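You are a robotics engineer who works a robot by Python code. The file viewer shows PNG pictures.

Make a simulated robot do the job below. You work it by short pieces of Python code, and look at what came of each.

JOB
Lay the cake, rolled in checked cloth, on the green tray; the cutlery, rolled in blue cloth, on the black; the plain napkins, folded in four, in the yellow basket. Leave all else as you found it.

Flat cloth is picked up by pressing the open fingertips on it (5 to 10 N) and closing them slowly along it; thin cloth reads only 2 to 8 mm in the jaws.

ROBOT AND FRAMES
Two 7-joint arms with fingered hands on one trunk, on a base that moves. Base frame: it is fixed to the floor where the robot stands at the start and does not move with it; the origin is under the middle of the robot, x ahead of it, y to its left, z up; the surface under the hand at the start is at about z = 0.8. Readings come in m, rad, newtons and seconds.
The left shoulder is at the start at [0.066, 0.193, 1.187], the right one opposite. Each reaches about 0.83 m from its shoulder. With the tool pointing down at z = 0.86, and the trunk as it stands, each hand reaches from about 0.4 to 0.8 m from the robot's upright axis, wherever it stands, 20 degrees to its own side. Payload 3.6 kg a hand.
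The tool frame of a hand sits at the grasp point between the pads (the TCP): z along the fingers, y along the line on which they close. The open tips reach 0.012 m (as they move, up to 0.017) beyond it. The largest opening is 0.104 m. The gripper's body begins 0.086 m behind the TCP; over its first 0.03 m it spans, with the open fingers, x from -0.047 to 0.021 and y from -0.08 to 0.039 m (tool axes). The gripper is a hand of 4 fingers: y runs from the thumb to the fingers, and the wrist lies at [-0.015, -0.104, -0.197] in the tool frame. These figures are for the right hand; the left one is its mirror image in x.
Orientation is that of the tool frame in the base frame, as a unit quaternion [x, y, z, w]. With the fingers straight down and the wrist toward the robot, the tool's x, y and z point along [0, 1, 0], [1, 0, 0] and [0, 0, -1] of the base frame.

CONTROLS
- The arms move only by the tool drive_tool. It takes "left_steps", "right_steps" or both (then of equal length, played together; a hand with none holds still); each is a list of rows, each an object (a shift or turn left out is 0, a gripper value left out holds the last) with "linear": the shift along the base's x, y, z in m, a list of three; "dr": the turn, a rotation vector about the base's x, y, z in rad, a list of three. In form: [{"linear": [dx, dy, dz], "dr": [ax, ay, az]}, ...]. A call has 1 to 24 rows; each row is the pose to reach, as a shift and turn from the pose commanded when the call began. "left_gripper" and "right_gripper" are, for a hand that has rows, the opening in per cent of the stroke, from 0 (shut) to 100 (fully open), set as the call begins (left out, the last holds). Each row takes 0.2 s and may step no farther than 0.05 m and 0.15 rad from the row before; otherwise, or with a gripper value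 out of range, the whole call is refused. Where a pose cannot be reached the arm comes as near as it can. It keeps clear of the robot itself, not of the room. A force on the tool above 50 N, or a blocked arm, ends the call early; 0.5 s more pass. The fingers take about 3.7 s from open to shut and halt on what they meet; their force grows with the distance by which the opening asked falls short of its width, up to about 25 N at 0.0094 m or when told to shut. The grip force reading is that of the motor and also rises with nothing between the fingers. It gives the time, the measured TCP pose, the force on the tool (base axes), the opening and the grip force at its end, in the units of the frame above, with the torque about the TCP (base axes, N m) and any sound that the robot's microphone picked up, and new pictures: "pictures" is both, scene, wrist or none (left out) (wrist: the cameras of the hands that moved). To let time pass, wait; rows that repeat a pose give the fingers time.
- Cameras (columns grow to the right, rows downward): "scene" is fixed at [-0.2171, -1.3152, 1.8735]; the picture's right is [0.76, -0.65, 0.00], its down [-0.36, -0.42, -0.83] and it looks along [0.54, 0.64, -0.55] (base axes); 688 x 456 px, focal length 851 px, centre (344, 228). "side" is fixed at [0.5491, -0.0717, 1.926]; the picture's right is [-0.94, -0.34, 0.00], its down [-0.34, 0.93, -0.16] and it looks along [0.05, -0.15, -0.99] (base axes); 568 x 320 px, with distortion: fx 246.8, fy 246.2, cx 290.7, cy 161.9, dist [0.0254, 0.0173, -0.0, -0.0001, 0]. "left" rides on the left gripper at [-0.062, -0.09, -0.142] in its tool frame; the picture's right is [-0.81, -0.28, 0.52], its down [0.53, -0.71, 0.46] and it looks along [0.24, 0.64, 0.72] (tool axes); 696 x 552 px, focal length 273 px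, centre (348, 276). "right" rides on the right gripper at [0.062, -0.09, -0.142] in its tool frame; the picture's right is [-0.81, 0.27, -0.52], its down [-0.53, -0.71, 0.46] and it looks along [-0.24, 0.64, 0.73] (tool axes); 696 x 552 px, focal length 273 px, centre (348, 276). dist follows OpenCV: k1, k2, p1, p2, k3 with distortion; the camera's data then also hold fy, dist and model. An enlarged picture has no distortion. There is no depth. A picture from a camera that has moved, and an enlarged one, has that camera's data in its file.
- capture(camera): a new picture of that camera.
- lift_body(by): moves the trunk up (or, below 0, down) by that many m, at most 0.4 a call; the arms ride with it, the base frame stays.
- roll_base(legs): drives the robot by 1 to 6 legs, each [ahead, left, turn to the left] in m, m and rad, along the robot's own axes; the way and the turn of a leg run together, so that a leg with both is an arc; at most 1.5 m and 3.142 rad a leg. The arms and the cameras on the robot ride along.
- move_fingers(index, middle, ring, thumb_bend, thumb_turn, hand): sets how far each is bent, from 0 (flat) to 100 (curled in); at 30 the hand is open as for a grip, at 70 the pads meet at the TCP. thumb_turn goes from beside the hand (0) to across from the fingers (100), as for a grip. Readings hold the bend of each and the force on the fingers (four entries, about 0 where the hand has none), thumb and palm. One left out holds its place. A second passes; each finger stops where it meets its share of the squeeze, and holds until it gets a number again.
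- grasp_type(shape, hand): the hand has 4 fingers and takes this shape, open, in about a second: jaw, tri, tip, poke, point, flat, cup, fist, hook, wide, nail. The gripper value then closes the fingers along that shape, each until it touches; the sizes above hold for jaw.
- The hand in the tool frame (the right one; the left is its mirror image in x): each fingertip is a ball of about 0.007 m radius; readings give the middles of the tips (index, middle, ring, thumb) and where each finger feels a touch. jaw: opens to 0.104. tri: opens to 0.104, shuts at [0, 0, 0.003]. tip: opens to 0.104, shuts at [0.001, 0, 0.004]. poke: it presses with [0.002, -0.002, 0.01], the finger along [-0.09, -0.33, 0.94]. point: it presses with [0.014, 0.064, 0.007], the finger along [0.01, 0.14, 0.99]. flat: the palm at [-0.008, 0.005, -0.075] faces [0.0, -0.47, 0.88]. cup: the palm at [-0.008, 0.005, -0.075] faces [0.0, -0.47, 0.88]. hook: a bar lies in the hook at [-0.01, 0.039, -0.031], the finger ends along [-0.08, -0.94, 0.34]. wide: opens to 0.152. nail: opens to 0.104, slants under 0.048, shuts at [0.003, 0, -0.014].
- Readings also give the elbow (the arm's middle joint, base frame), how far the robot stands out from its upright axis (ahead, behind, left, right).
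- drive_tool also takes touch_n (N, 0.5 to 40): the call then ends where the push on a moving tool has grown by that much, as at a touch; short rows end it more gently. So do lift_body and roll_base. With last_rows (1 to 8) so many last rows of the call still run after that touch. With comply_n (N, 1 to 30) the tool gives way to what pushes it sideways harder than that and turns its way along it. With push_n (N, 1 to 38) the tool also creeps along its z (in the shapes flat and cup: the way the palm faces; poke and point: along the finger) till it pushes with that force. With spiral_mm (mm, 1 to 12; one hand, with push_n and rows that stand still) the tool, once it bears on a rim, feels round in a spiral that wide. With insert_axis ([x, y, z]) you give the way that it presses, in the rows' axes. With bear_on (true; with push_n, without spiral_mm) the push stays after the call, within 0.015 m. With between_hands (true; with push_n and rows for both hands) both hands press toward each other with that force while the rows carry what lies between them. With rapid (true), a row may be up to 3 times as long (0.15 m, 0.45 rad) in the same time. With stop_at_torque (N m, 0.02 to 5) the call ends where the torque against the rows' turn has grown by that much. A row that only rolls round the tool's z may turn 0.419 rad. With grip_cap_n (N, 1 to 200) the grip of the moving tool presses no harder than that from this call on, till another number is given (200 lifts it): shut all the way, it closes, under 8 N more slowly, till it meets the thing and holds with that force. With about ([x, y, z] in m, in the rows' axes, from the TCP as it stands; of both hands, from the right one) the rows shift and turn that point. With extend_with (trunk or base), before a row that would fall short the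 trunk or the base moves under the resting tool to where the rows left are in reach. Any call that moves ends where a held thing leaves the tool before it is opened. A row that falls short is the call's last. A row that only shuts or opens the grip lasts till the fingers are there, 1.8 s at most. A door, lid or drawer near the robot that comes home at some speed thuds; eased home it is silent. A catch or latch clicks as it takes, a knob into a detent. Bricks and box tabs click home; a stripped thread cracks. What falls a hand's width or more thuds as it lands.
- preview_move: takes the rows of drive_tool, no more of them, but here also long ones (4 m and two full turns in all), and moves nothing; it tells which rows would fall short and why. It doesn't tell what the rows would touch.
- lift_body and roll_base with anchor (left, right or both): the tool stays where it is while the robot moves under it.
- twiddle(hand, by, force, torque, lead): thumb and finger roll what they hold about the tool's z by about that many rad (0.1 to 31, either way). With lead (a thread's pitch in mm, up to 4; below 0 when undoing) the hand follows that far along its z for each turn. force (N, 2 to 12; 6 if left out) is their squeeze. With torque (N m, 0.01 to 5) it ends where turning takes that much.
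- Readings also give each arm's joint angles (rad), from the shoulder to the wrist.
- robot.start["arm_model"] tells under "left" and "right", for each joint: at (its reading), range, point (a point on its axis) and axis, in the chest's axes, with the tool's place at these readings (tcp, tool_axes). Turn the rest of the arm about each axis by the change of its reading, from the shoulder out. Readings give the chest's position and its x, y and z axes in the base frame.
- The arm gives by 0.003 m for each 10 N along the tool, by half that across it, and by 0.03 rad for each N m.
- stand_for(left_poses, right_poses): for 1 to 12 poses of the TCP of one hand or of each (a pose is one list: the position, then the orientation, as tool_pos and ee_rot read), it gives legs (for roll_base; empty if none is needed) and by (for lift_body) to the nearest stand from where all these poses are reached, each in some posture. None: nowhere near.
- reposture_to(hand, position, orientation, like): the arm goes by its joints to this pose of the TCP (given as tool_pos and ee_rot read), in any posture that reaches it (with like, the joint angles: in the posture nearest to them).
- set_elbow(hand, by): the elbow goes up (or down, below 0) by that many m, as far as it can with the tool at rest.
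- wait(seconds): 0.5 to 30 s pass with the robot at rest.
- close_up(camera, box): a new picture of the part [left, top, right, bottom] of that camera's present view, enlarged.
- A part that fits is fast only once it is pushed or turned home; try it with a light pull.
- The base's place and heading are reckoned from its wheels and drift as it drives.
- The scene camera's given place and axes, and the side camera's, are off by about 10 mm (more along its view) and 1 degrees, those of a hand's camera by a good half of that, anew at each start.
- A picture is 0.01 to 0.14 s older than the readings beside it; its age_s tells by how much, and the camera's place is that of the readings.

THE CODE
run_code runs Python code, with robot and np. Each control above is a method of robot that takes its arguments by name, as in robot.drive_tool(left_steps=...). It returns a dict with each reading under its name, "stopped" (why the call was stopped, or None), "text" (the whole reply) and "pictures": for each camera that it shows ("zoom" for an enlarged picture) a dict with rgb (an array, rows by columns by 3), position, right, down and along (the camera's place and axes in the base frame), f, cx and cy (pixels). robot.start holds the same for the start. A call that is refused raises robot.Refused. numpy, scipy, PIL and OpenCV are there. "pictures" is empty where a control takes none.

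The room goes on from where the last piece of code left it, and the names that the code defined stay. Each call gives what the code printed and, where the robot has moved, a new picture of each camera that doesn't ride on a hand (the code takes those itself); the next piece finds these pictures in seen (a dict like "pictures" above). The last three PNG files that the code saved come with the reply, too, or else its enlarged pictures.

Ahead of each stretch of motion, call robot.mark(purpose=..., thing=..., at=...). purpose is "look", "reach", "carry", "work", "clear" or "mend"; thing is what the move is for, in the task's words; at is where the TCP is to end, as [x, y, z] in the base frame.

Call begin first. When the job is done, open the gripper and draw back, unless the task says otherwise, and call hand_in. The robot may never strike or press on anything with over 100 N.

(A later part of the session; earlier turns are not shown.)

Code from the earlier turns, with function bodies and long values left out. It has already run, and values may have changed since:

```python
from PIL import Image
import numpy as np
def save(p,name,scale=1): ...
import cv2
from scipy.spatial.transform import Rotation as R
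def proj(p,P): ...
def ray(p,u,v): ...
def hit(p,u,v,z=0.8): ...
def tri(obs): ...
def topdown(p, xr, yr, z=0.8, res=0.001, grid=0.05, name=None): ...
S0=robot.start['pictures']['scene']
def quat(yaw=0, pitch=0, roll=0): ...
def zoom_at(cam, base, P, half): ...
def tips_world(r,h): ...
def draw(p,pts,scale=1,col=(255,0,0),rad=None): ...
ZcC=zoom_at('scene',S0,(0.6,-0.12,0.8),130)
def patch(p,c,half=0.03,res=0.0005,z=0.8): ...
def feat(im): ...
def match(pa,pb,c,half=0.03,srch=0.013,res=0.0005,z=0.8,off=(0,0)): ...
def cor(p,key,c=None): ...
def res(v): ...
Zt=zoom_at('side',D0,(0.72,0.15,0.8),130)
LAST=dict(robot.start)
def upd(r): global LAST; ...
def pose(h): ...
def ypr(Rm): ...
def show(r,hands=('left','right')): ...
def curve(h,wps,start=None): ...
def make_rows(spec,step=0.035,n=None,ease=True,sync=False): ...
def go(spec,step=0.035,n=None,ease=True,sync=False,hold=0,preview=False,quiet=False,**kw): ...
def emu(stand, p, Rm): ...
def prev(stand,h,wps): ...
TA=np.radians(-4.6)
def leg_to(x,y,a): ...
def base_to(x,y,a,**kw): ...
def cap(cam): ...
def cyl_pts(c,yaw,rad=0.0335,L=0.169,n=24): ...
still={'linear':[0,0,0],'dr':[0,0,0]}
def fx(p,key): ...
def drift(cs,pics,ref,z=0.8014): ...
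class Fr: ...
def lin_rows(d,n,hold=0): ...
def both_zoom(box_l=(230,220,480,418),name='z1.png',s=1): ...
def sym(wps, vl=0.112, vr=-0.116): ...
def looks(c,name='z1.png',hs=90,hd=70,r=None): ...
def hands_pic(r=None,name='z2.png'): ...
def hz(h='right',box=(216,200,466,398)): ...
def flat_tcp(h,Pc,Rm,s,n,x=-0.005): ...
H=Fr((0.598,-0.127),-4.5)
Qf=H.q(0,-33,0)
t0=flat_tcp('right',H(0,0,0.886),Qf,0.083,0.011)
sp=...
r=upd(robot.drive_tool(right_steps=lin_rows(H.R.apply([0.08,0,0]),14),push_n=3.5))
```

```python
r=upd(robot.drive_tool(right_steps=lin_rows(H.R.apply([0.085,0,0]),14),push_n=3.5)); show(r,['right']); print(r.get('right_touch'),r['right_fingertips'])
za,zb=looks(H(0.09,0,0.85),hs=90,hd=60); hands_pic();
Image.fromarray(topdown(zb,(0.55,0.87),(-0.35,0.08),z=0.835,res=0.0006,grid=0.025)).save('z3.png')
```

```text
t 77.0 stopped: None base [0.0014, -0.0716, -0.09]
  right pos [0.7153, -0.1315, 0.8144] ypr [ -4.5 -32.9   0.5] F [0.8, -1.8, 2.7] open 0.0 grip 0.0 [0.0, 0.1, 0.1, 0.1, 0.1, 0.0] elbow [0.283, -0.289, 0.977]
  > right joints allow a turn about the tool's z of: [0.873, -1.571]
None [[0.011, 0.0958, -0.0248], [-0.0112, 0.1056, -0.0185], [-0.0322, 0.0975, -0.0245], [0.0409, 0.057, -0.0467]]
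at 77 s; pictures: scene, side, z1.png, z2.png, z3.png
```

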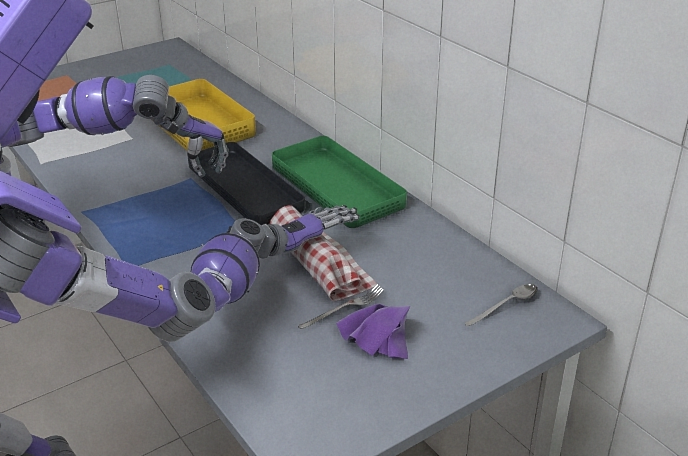

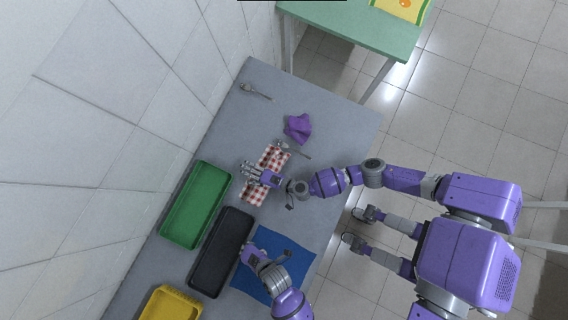

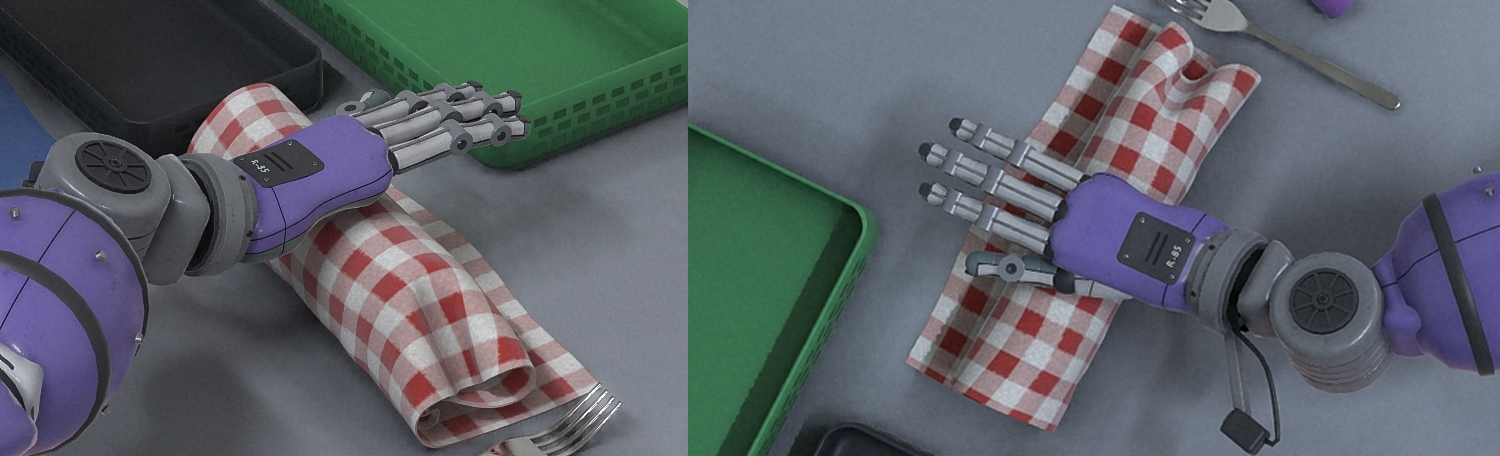

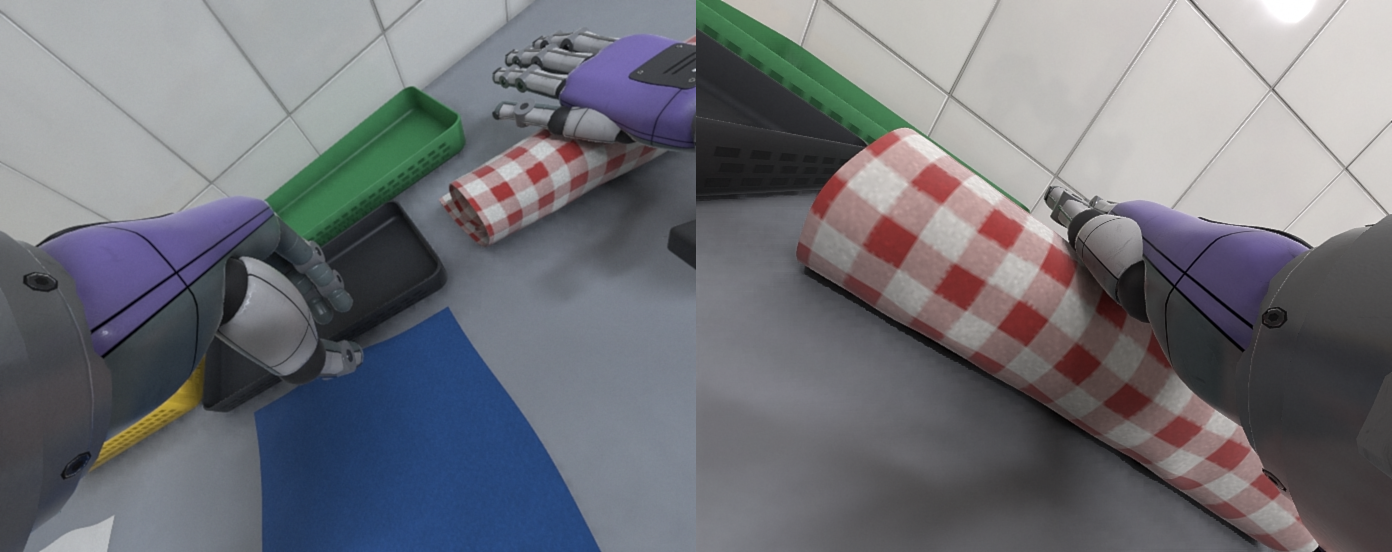

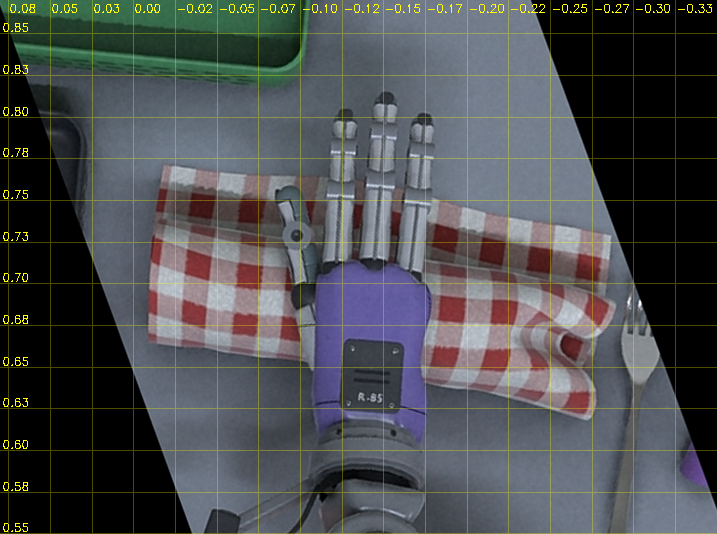

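```python
H=Fr((0.683,-0.145),-7); Qf=H.q(0,-33,0)
t0=flat_tcp('right',H(0,0,0.878),Qf,0.083,0.011); print(t0)
K=Fr((0.755,-0.153),-7); T=Fr((0.935,0.08),-5.3)
for stand in [(0.235,-0.03,TA),(0.13,-0.08,TA)]:
    prev(stand,'right',[(t0+[0.03,0,0.03],Qf),(t0,Qf),(t0+H.R.apply([0.15,0,0]),Qf)])
def prev2(stand,spec):
    kw={}
    for h,wps in spec.items():
        p0,R0=pose(h); rows=[]
        for p,Rm in wps:
            q,Q=emu(stand,p,Rm) if stand is not None else (np.array(p,float),Rm)
            rows.append({'linear':[float(v) for v in q-p0],'dr':[float(v) for v in (Q*R0.inv()).as_rotvec()]})
        kw[h+'_steps']=rows
    r=robot.preview_move(**kw); print(stand,'->',[l for l in r['text'].split('\n') if 'fingertips' not in l]); return r
def two(Fx,z,v=0.046,ro=20,u=0,p=0): return (Fx(u,v,z),Fx.q(0,p,-ro)),(Fx(u,-v,z),Fx.q(0,p,ro))
seq=[two(K,0.90),two(K,0.826),two(K,0.90),two(T,0.90),two(T,0.832)]
for stand in [(0.235,-0.03,TA),(0.235,0.0,TA)]:
    prev2(stand,{'left':[s[0] for s in seq],'right':[s[1] for s in seq]})
```

```text
[ 0.6371736  -0.13433568  0.81624673]
right (0.235, -0.03, np.float64(-0.08028514559173916)) -> every row is in reach
right fingertips at the last pose, as now bent (base frame): [[0.619, -0.197, 0.889], [0.627, -0.22, 0.89], [0.614, -0.24, 0.889], [0.578, -0.161, 0.886]]
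right (0.13, -0.08, np.float64(-0.08028514559173916)) -> every row is in reach
right fingertips at the last pose, as now bent (base frame): [[0.724, -0.148, 0.889], [0.733, -0.171, 0.89], [0.72, -0.191, 0.889], [0.684, -0.112, 0.886]]
(0.235, -0.03, np.float64(-0.08028514559173916)) -> ['every row is in reach']
(0.235, 0.0, np.float64(-0.08028514559173916)) -> ['every row is in reach']
at 77 s; pictures: scene, side
```

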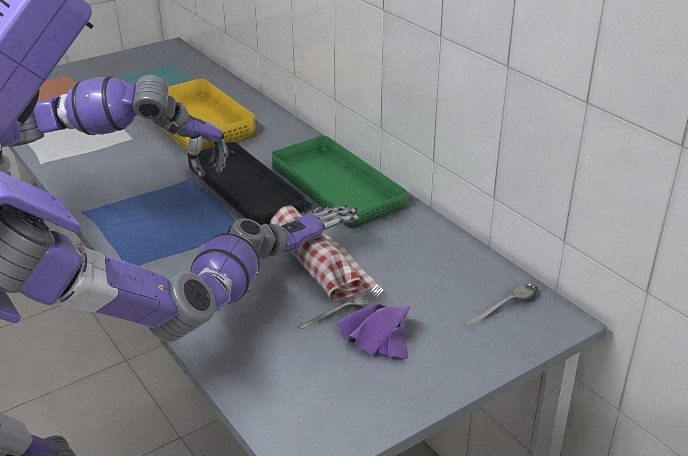

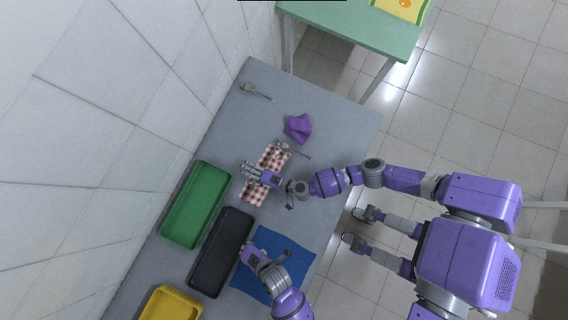

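```python
p0,R0=pose('right')
r=go({'right':[(p0+[-0.004,0,0.016],None),((p0+t0)/2+[0,0,0.024],Qf),(t0+[0,0,0.012],Qf)]},step=0.02,quiet=True)
r=base_to(0.12,-0.06,TA,anchor='right')
za,zb=looks(H(0.0,0,0.85),hs=90,hd=60); PL,PR=hands_pic();
Image.fromarray(topdown(zb,(0.55,0.87),(-0.35,0.08),z=0.835,res=0.0006,grid=0.025)).save('z3.png')
```

```text
t 81.9 stopped: None base [0.1197, -0.0592, -0.082]
  left pos [0.7244, 0.1457, 0.9398] ypr [-5.7 -0.  -0.2] F [0.0, -0.1, -0.3] open 0.0222 grip 0.1 [0.0, 0.0, 0.0, 0.0, 0.0, 0.0] elbow [0.399, 0.349, 1.087]
  right pos [0.634, -0.1355, 0.8273] ypr [ -7.2 -33.3  -0.4] F [0.8, -1.5, 0.5] open 0.0 grip 0.1 [0.0, 0.0, 0.0, 0.1, 0.0, 0.1] elbow [0.283, -0.369, 0.918]
  chest [0.1666, -0.0612, 1.1962] stands out [0.64, 0.26, 0.51, 0.37]
at 82 s; pictures: scene, side, z1.png, z2.png, z3.png
```

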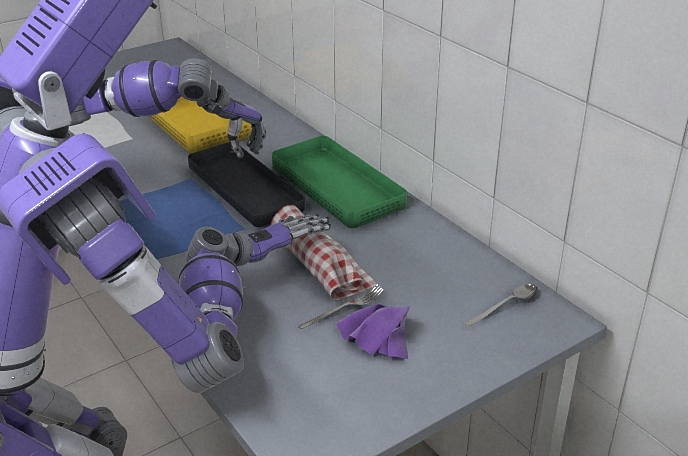

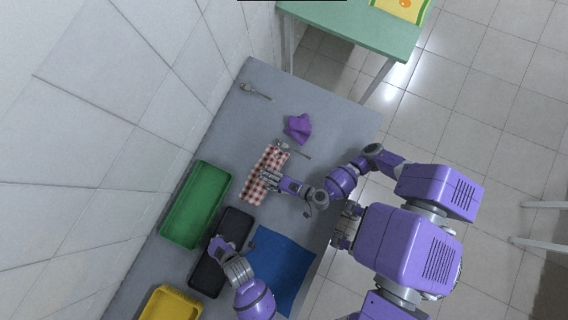

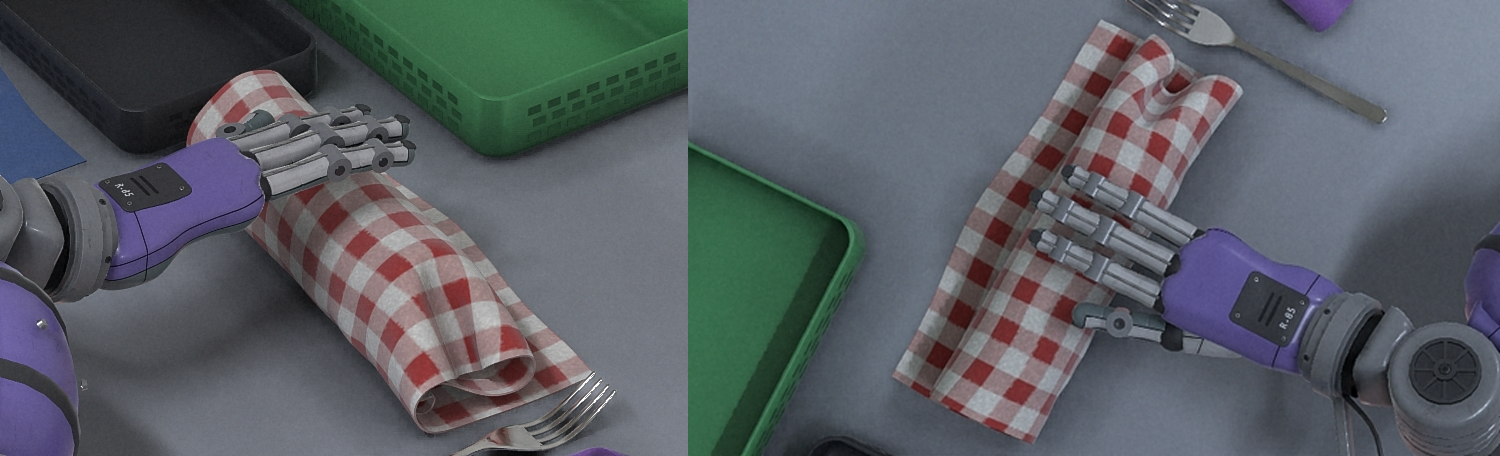

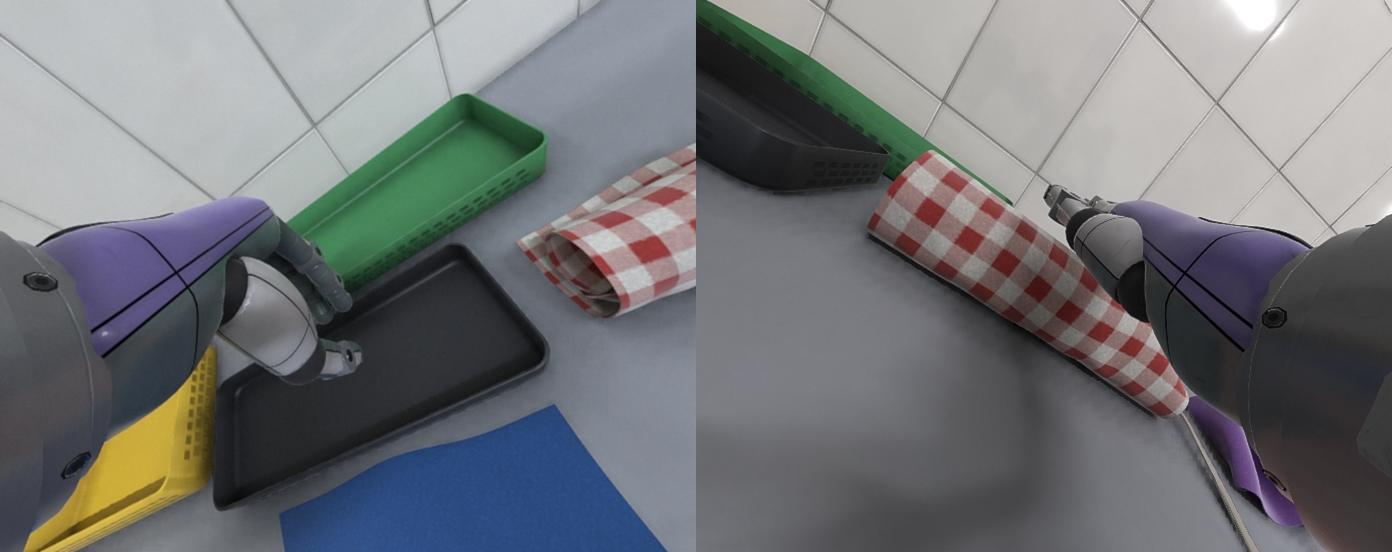

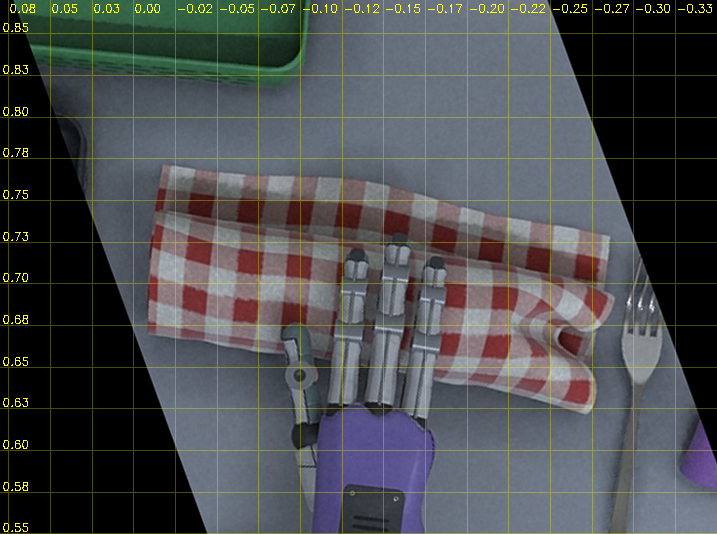

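```python
r=go({'right':[((0.636,-0.135,0.805),Qf)]},n=3,ease=False)
rows=[still]*2+lin_rows(H.R.apply([0.118,0,0]),19)
r=upd(robot.drive_tool(right_steps=rows,push_n=3.5)); show(r,['right'])
za,zb=looks(H(0.06,0,0.85),hs=90,hd=60); PL,PR=hands_pic();
Image.fromarray(topdown(zb,(0.58,0.90),(-0.35,0.08),z=0.838,res=0.0006,grid=0.025)).save('z3.png')
```

```text
t 82.8 stopped: None base [0.1198, -0.0591, -0.082]
  right pos [0.6364, -0.1353, 0.8044] ypr [ -7.2 -32.9   0. ] F [0.7, -1.7, 0.6] open 0.0 grip 0.0 [0.0, 0.1, 0.1, 0.0, 0.0, 0.0] elbow [0.278, -0.365, 0.915]
  > right joints allow a turn about the tool's z of: [1.745, -1.92]
t 87.5 stopped: None base [0.1199, -0.0591, -0.082]
  right pos [0.7529, -0.1495, 0.8109] ypr [ -7.2 -32.9   0.1] F [0.4, -0.6, 2.9] open 0.0 grip 0.0 [0.0, 0.0, 0.0, 0.1, 0.0, 0.0] elbow [0.342, -0.333, 0.938]
  > right joints allow a turn about the tool's z of: [2.269, -1.571]
at 88 s; pictures: scene, side, z1.png, z2.png, z3.png
```

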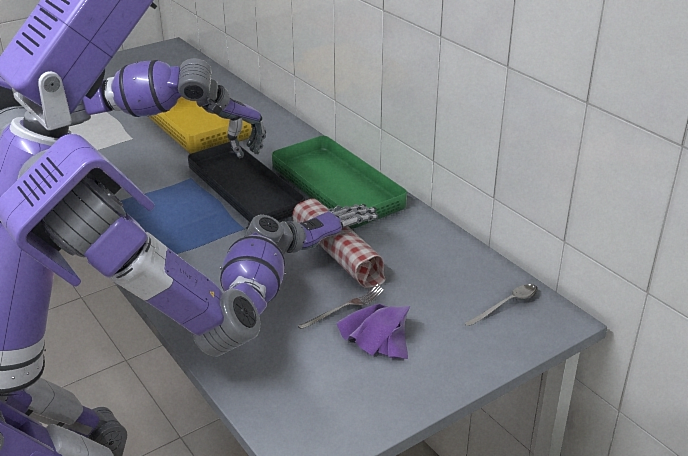

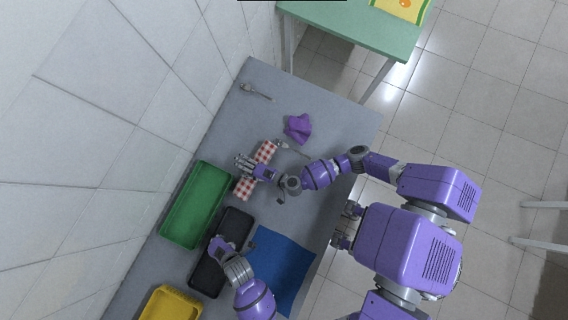

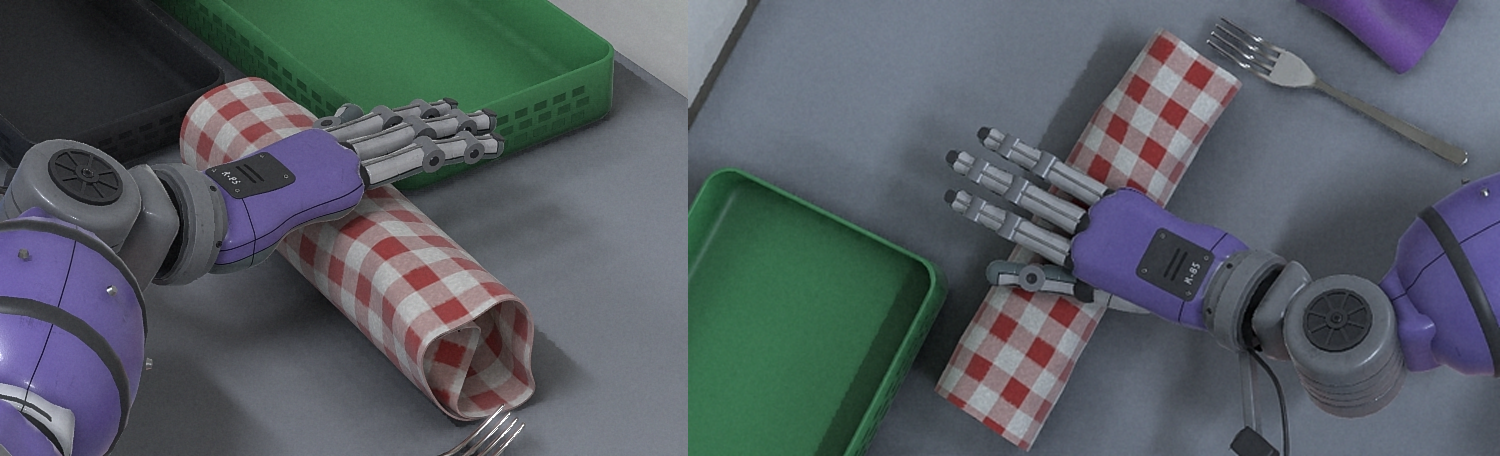

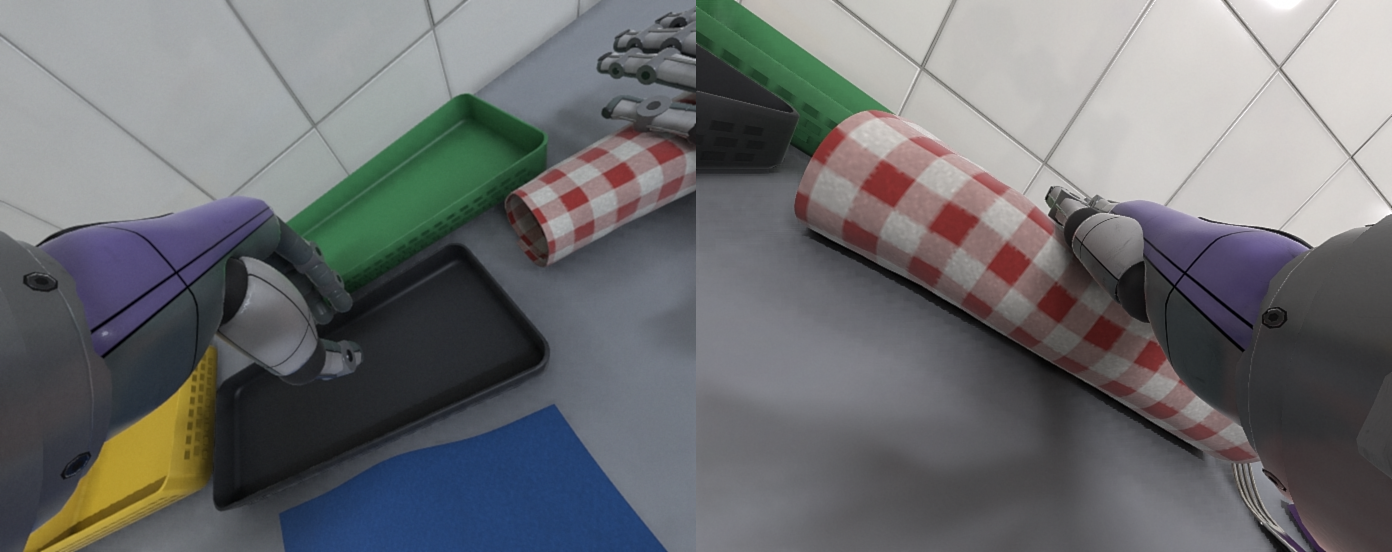

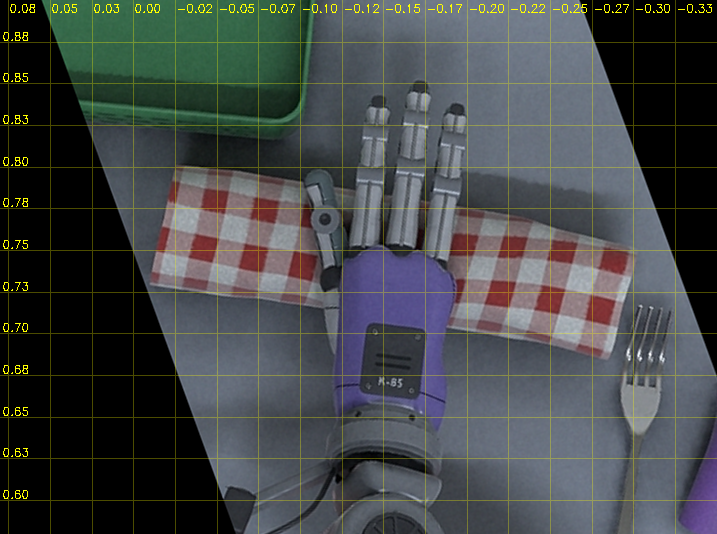

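```python
robot.mark(purpose='reach',thing='the rolled cake',at=[0.737,-0.195,0.828])
K=Fr((0.744,-0.150),-9)
p0,R0=pose('right'); hv=two(K,0.91,v=0.047)
sp={'right':[(p0+[0,0,0.025],None),(hv[1][0]+[0.003,0.01,-0.015],K.q(0,-12,12)),hv[1]],'left':[((0.745,0.0,0.935),quat(-8,0,-12)),hv[0]]}
go(sp,step=0.022,preview=True)
r=go(sp,step=0.022,left_gripper=98)
r=upd(robot.grasp_type(shape='jaw',hand='right')); show(r)
za,zb=looks(K(0.0,0,0.85),hs=90,hd=60); PL,PR=hands_pic();
Image.fromarray(topdown(zb,(0.58,0.90),(-0.35,0.08),z=0.838,res=0.0006,grid=0.025)).save('z3.png')
```

```text
14 rows: every row is in reach
left fingertips at the last pose, as now bent (base frame): [[0.768, -0.113, 0.908], [0.771, -0.098, 0.902], [0.774, -0.081, 0.9], [0.731, -0.102, 0.907]]
right fingertips at the last pose, as now bent (base frame): [[0.833, -0.21, 0.936], [0.839, -0.229, 0.923], [0.826, -0.25, 0.92], [0.796, -0.185, 0.966]]
t 91.6 stopped: None base [0.1198, -0.0591, -0.082]
  right pos [0.7371, -0.1967, 0.9092] ypr [-8.9  0.2 20. ] F [0.5, 0.8, -0.8] open 0.0 grip 0.0 [0.0, 0.0, 0.0, 0.0, 0.0, 0.1] elbow [0.38, -0.393, 1.001]
  left pos [0.7517, -0.1042, 0.91] ypr [ -8.9   0.  -19.9] F [0.1, -0.2, -0.2] open 0.1011 grip 0.1 [0.0, 0.0, 0.0, 0.1, 0.1, 0.0] elbow [0.466, 0.2, 1.037]
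  > left joints allow a turn about the tool's z of: [1.396, -1.571]
  > right joints allow a turn about the tool's z of: [1.92, -1.745]
t 92.5 stopped: None base [0.1198, -0.0591, -0.082]
  left pos [0.7517, -0.1039, 0.9099] ypr [ -8.9   0.  -19.9] F [0.1, -0.2, -0.3] open 0.1011 grip 0.1 [0.0, 0.1, 0.0, 0.0, 0.0, 0.0] elbow [0.466, 0.2, 1.037]
  right pos [0.737, -0.1964, 0.909] ypr [-8.9  0.2 20. ] F [0.5, 0.7, -0.8] open 0.099 grip 0.0 [0.1, 0.0, 0.0, 0.1, 0.1, 0.0] elbow [0.379, -0.393, 1.001]
at 93 s; pictures: scene, side, z1.png, z2.png, z3.png
```

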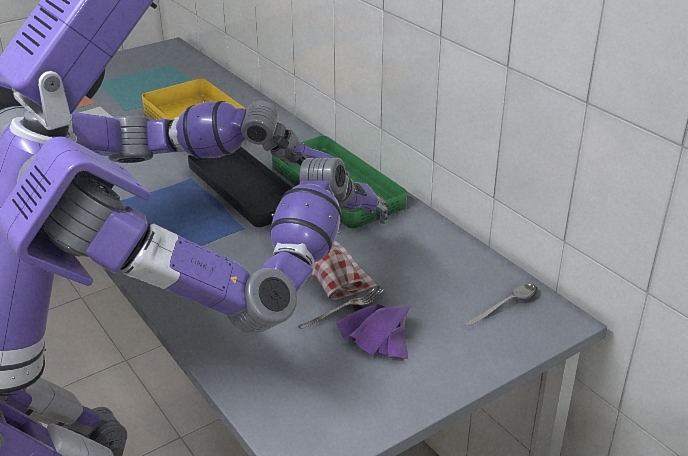

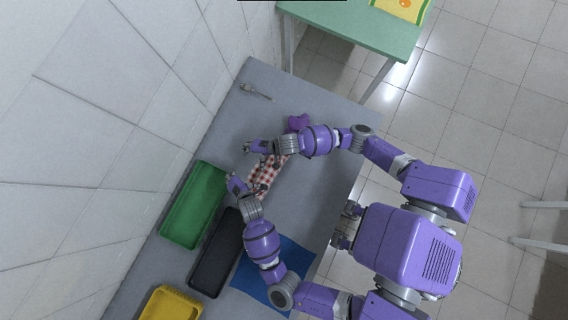

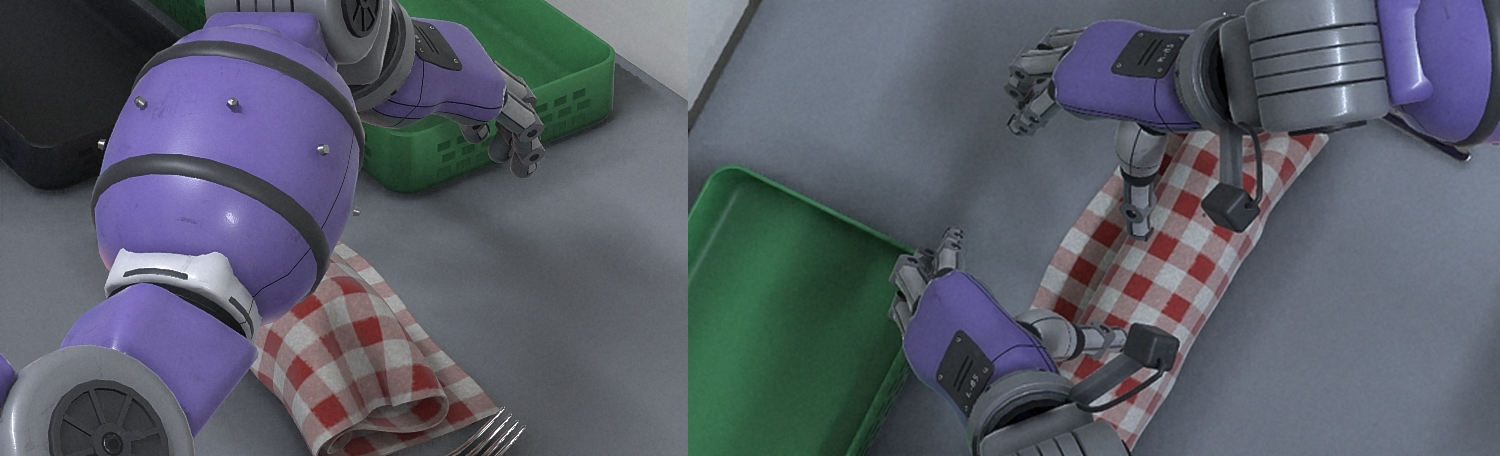

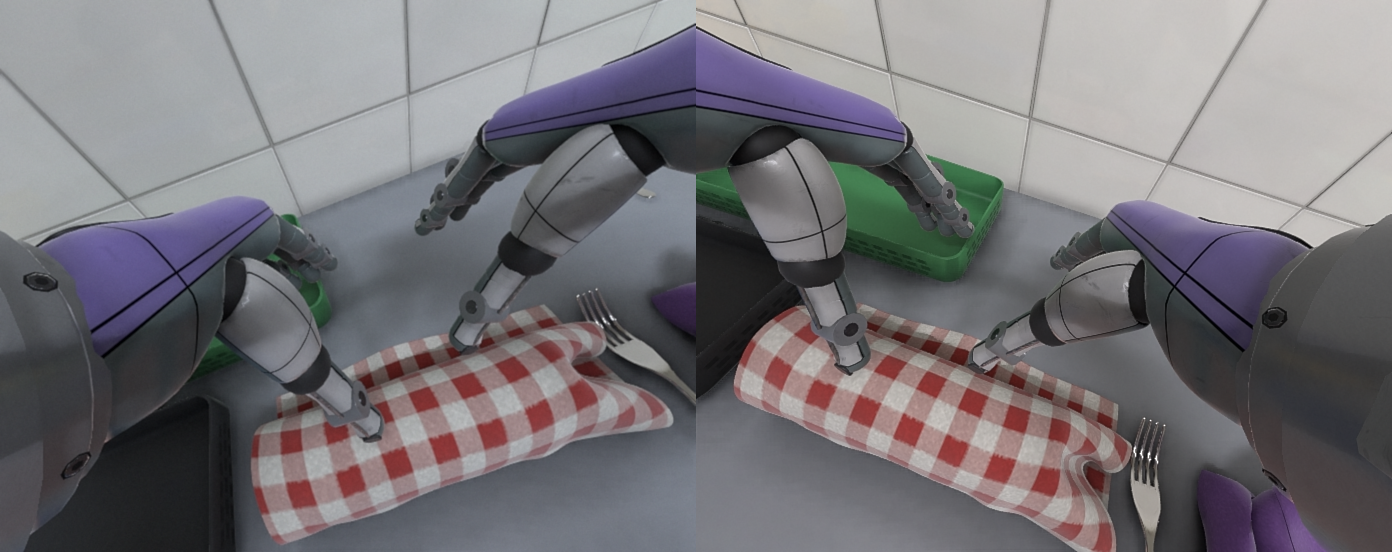

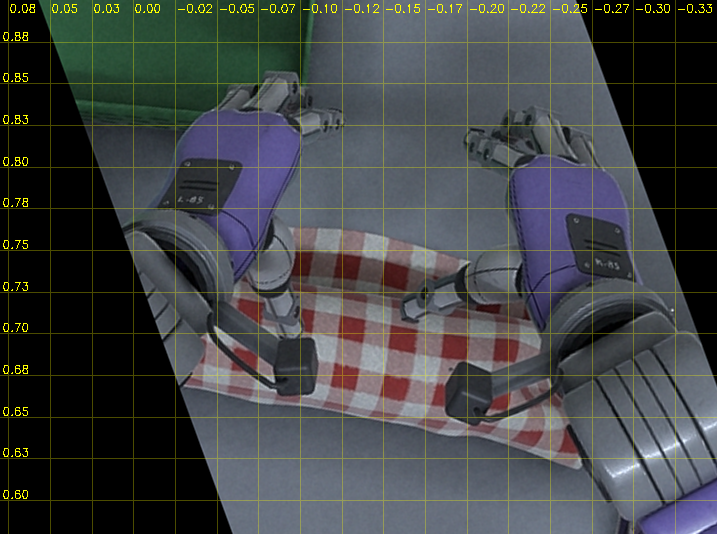

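```python
print(LAST['right_fingertips'],LAST['right_bend'])
B0=R.from_matrix(np.array([[0,1,0],[1,0,0],[0,0,-1]]).T)
def qg(Fx,pitch,roll): return Fx.R*R.from_euler('y',pitch,degrees=True)*R.from_euler('x',roll,degrees=True)*B0
za=fx(zoom_at('scene',S0,(0.85,-0.05,0.82),70),'scene'); save(za,'z1.png',1.3)
H=Fr((0.685,-0.142),-8.5); Qf=H.q(0,-33,0)
t0=flat_tcp('right',H(0,-0.038,0.867),Qf,0.083,0.011); print(t0)
K=Fr(H(0.072,0,0)[:2],-9)
Lw=((K(-0.06,0.075,0.93)),qg(K,-25,-25))
Lg=(K(0.003,0.056,0.838),qg(K,-25,-25))
prev2(None,{'right':[(t0+[0.02,0,0.05],Qf),(t0,Qf),(t0+H.R.apply([0.145,0,0.006]),Qf),(t0+H.R.apply([0.145,0,0.006]),Qf)],'left':[Lw,Lw,Lw,Lg]});
```

```text
[[0.0049, 0.0558, 0.0035], [-0.0109, 0.0617, 0.0038], [-0.0278, 0.0628, -0.0018], [0.0103, -0.0511, 0.0046]] [32.0, 28.0, 28.0, 19.0, 89.0]
[ 0.63385171 -0.16772234  0.80524673]
None -> ['every row is in reach']
at 93 s; pictures: scene, side, z1.png
```

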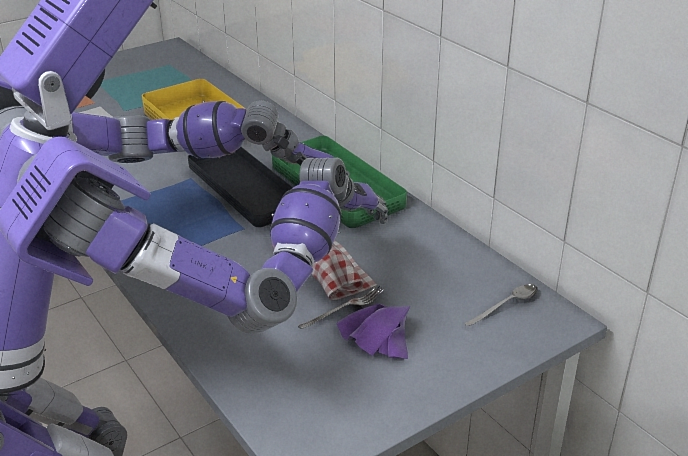

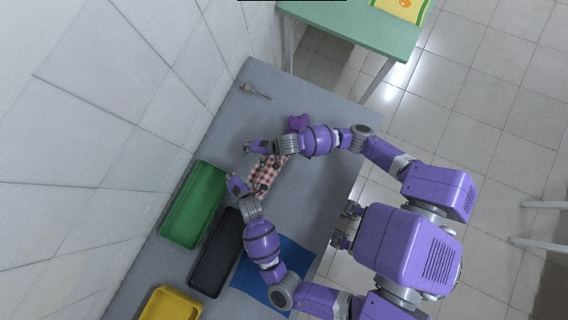

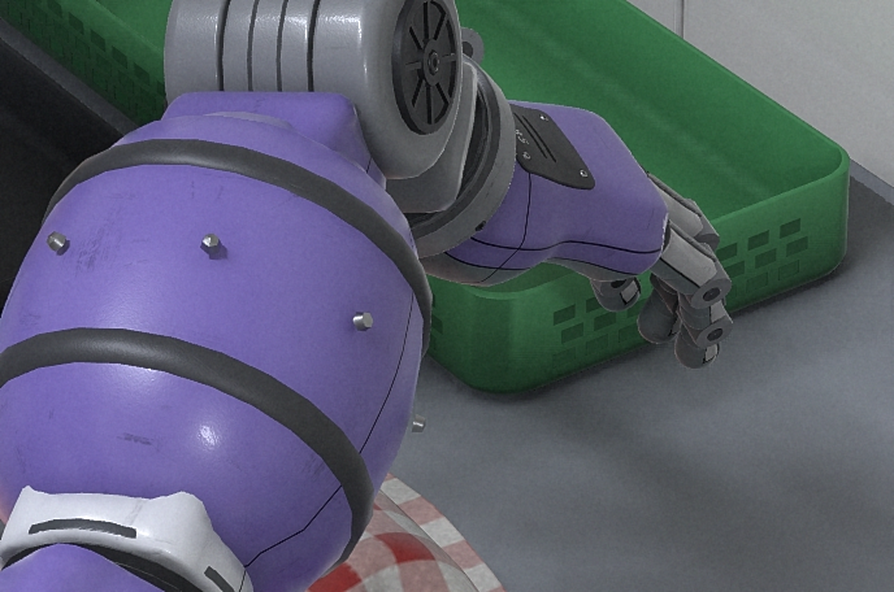

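```python
robot.mark(purpose='mend',thing='the rolled cake that ran back',at=[0.777,-0.19,0.81])
r=upd(robot.grasp_type(shape='flat',hand='right'))
Lw=(K(-0.039,0.10,0.93),qg(K,-25,-25))
sp={'right':[(t0+[0.045,-0.012,0.065],H.q(0,-18,9)),(t0+[0.003,0,0.022],Qf),(t0+[0,0,0.001],Qf)],'left':[Lw]}
r=go(sp,step=0.022,left_gripper=95)
rows=[still]*2+lin_rows(H.R.apply([0.146,0,0]),22)
r=upd(robot.drive_tool(right_steps=rows,push_n=3.5)); show(r,['right'])
za,zb=looks(K(0.0,0,0.85),hs=90,hd=60); PL,PR=hands_pic();
Image.fromarray(topdown(zb,(0.58,0.90),(-0.35,0.08),z=0.838,res=0.0006,grid=0.025)).save('z3.png')
```

```text
t 96.7 stopped: None base [0.1198, -0.0592, -0.082]
  right pos [0.6332, -0.1672, 0.8069] ypr [ -8.4 -33.4  -0.1] F [0.9, -2.2, 3.5] open 0.0 grip 0.1 [0.1, 0.1, 0.0, 0.0, 0.0, 0.0] elbow [0.263, -0.384, 0.918]
  left pos [0.7327, -0.0473, 0.9299] ypr [-20.1 -27.  -22.6] F [0.1, -0.1, -0.2] open 0.099 grip 0.0 [0.0, 0.0, 0.1, 0.1, 0.0, 0.0] elbow [0.393, 0.289, 0.999]
  > left joints allow a turn about the tool's z of: [0.524, -2.618]
  > right joints allow a turn about the tool's z of: [1.92, -1.92]
t 102.0 stopped: None base [0.1199, -0.0591, -0.082]
  right pos [0.7771, -0.189, 0.8159] ypr [ -8.2 -33.1   0.2] F [-0.3, -2.8, 5.9] open 0.096 grip 0.1 [0.0, 0.0, 0.0, 0.1, 0.1, 0.0] elbow [0.348, -0.344, 0.946]
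  > right joints allow a turn about the tool's z of: [1.396, -1.571]
at 102 s; pictures: scene, side, z1.png, z2.png, z3.png
```

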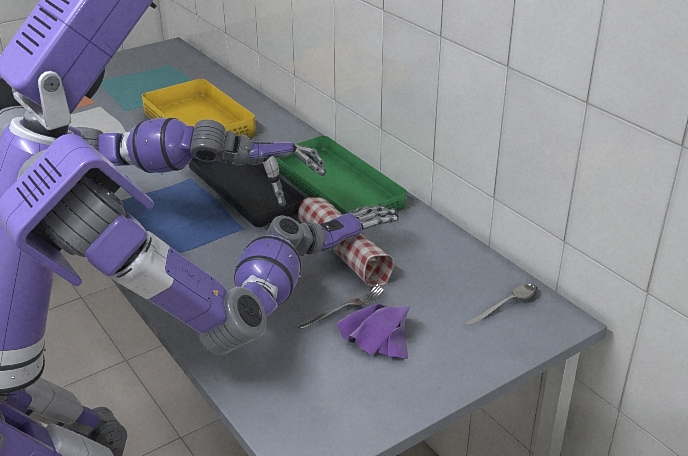

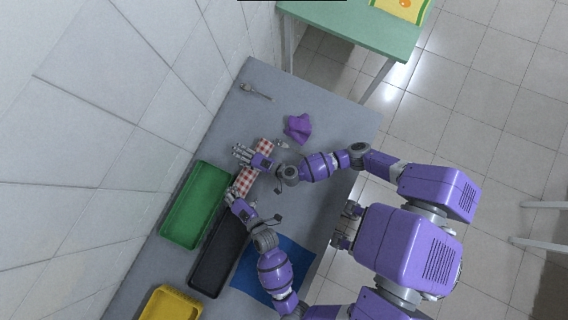

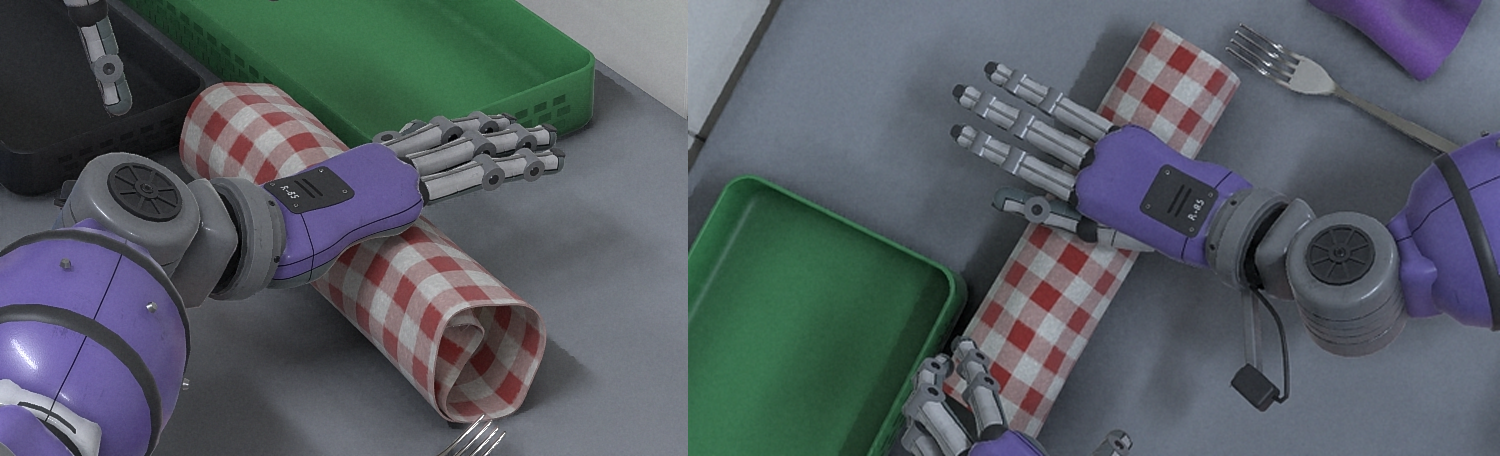

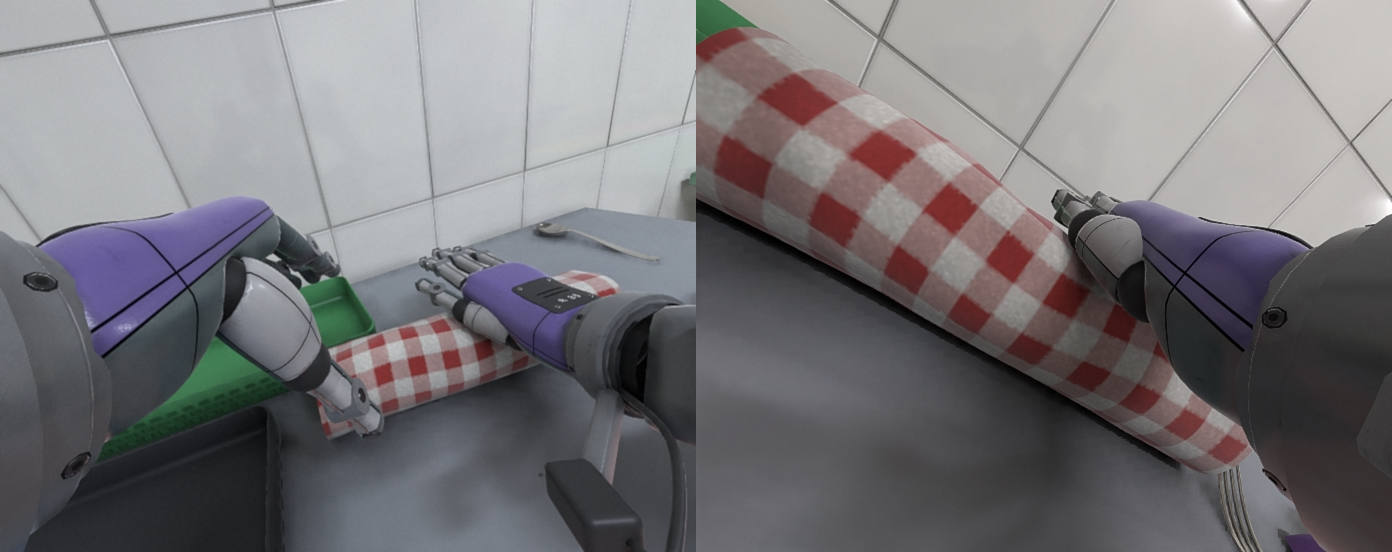

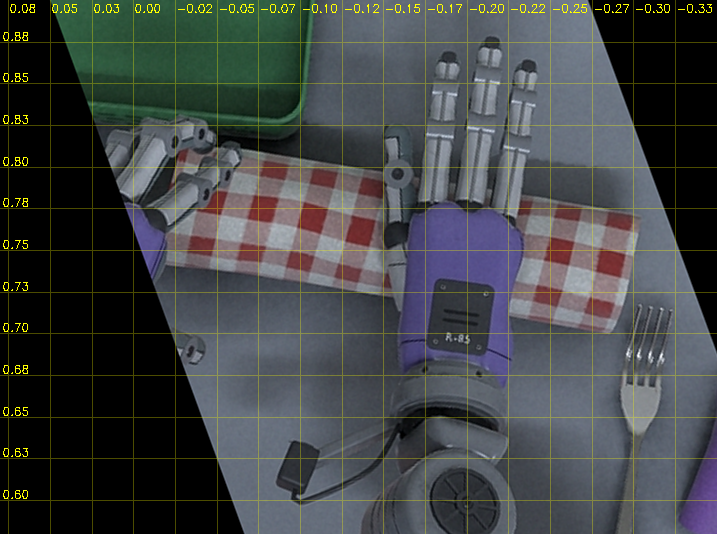

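```python
ims=[]
for z in (0.835,0.845,0.855):
    a=topdown(fx(Zt,'side'),(0.62,1.08),(-0.16,0.46),z=z,res=0.0012,grid=0)
    b=topdown(fx(ZcC,'scene'),(0.62,1.08),(-0.16,0.46),z=z,res=0.0012,grid=0)
    ea=cv2.Canny(cv2.GaussianBlur(a,(0,0),1.0),25,60)
    b2=topdown(fx(S0,'scene'),(0.62,1.08),(-0.16,0.46),z=z,res=0.0012,grid=0)
    b[b.sum(-1)==0]=b2[b.sum(-1)==0]
    b[ea>0]=(255,0,255); ims.append(b)
Image.fromarray(np.hstack(ims)).save('z1.png')
```

```text
at 102 s; pictures: z1.png
```

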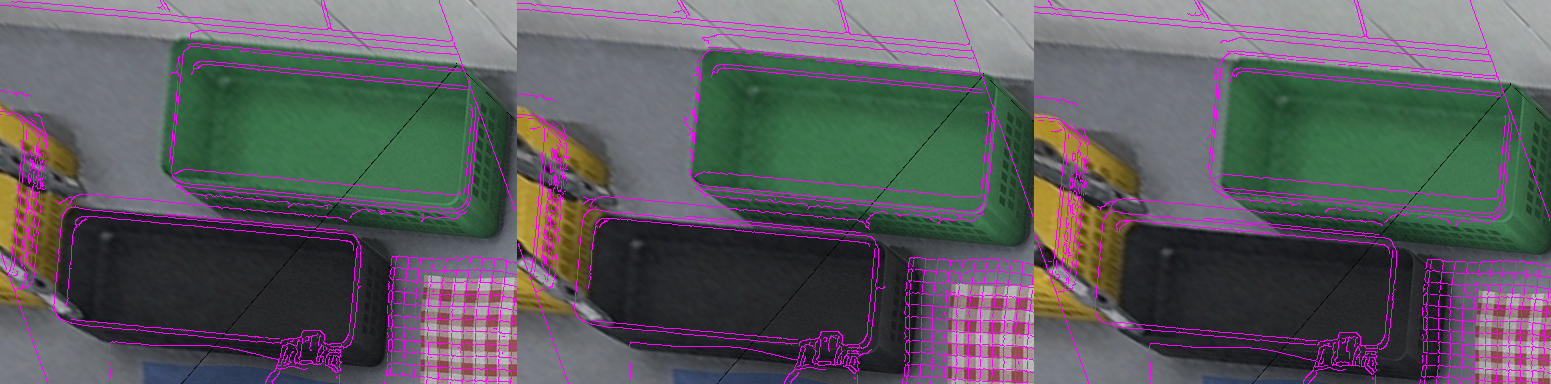

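```python
robot.mark(purpose='reach',thing='the rolled cake',at=[0.767,-0.103,0.842])
K=Fr((0.7575,-0.154),-8.5)
QL=qg(K,-30,-24); Pg=K(0.001,0.052,0.842); ap=QL.apply([0,0,1])
sp={'left':[(Pg-0.055*ap,QL),(Pg,QL)]}
pv=go(sp,step=0.018,preview=True)
if 'every row is in reach' in pv['text']:
    r=go(sp,step=0.018,left_gripper=92,pictures='wrist')
    r=upd(robot.drive_tool(left_steps=[still]*2,left_gripper=0,grip_cap_n=4.5,pictures='wrist')); show(r); print(r['left_fingertips'])
    za,zb=looks(K(0.0,0,0.85),hs=90,hd=60); PL,PR=hands_pic(r)
```

```text
9 rows: every row is in reach
left fingertips at the last pose, as now bent (base frame): [[0.811, -0.117, 0.866], [0.821, -0.102, 0.863], [0.825, -0.086, 0.86], [0.719, -0.096, 0.812]]
t 104.3 stopped: None base [0.1198, -0.0592, -0.082]
  left pos [0.7662, -0.1028, 0.8422] ypr [-21.2 -32.6 -20.5] F [-0.2, 0.0, -0.2] open 0.096 grip 0.0 [0.0, 0.0, 0.1, 0.0, 0.1, 0.0] elbow [0.389, 0.21, 0.951]
  > left joints allow a turn about the tool's z of: [1.92, -2.793]
t 107.2 stopped: None base [0.1198, -0.0592, -0.082]
  left pos [0.7661, -0.1026, 0.8418] ypr [-21.2 -32.6 -20.5] F [-0.4, 0.2, -0.2] open 0.069 grip 5.0 [0.1, 0.0, 0.0, 0.0, 0.3, 0.1] elbow [0.389, 0.21, 0.951]
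  right pos [0.777, -0.1897, 0.8158] ypr [ -8.2 -33.2   0.3] F [-0.1, -2.5, 5.6] open 0.096 grip 0.0 [0.0, 0.1, 0.0, 0.0, 0.1, 0.1] elbow [0.347, -0.345, 0.946]
  > left joints allow a turn about the tool's z of: [1.92, -2.793]
[[-0.0069, 0.0388, 0.0035], [0.0116, 0.0393, 0.0041], [0.0277, 0.0379, 0.0003], [0.0002, -0.044, 0.0022]]
at 107 s; pictures: scene, side, z1.png, z2.png
```

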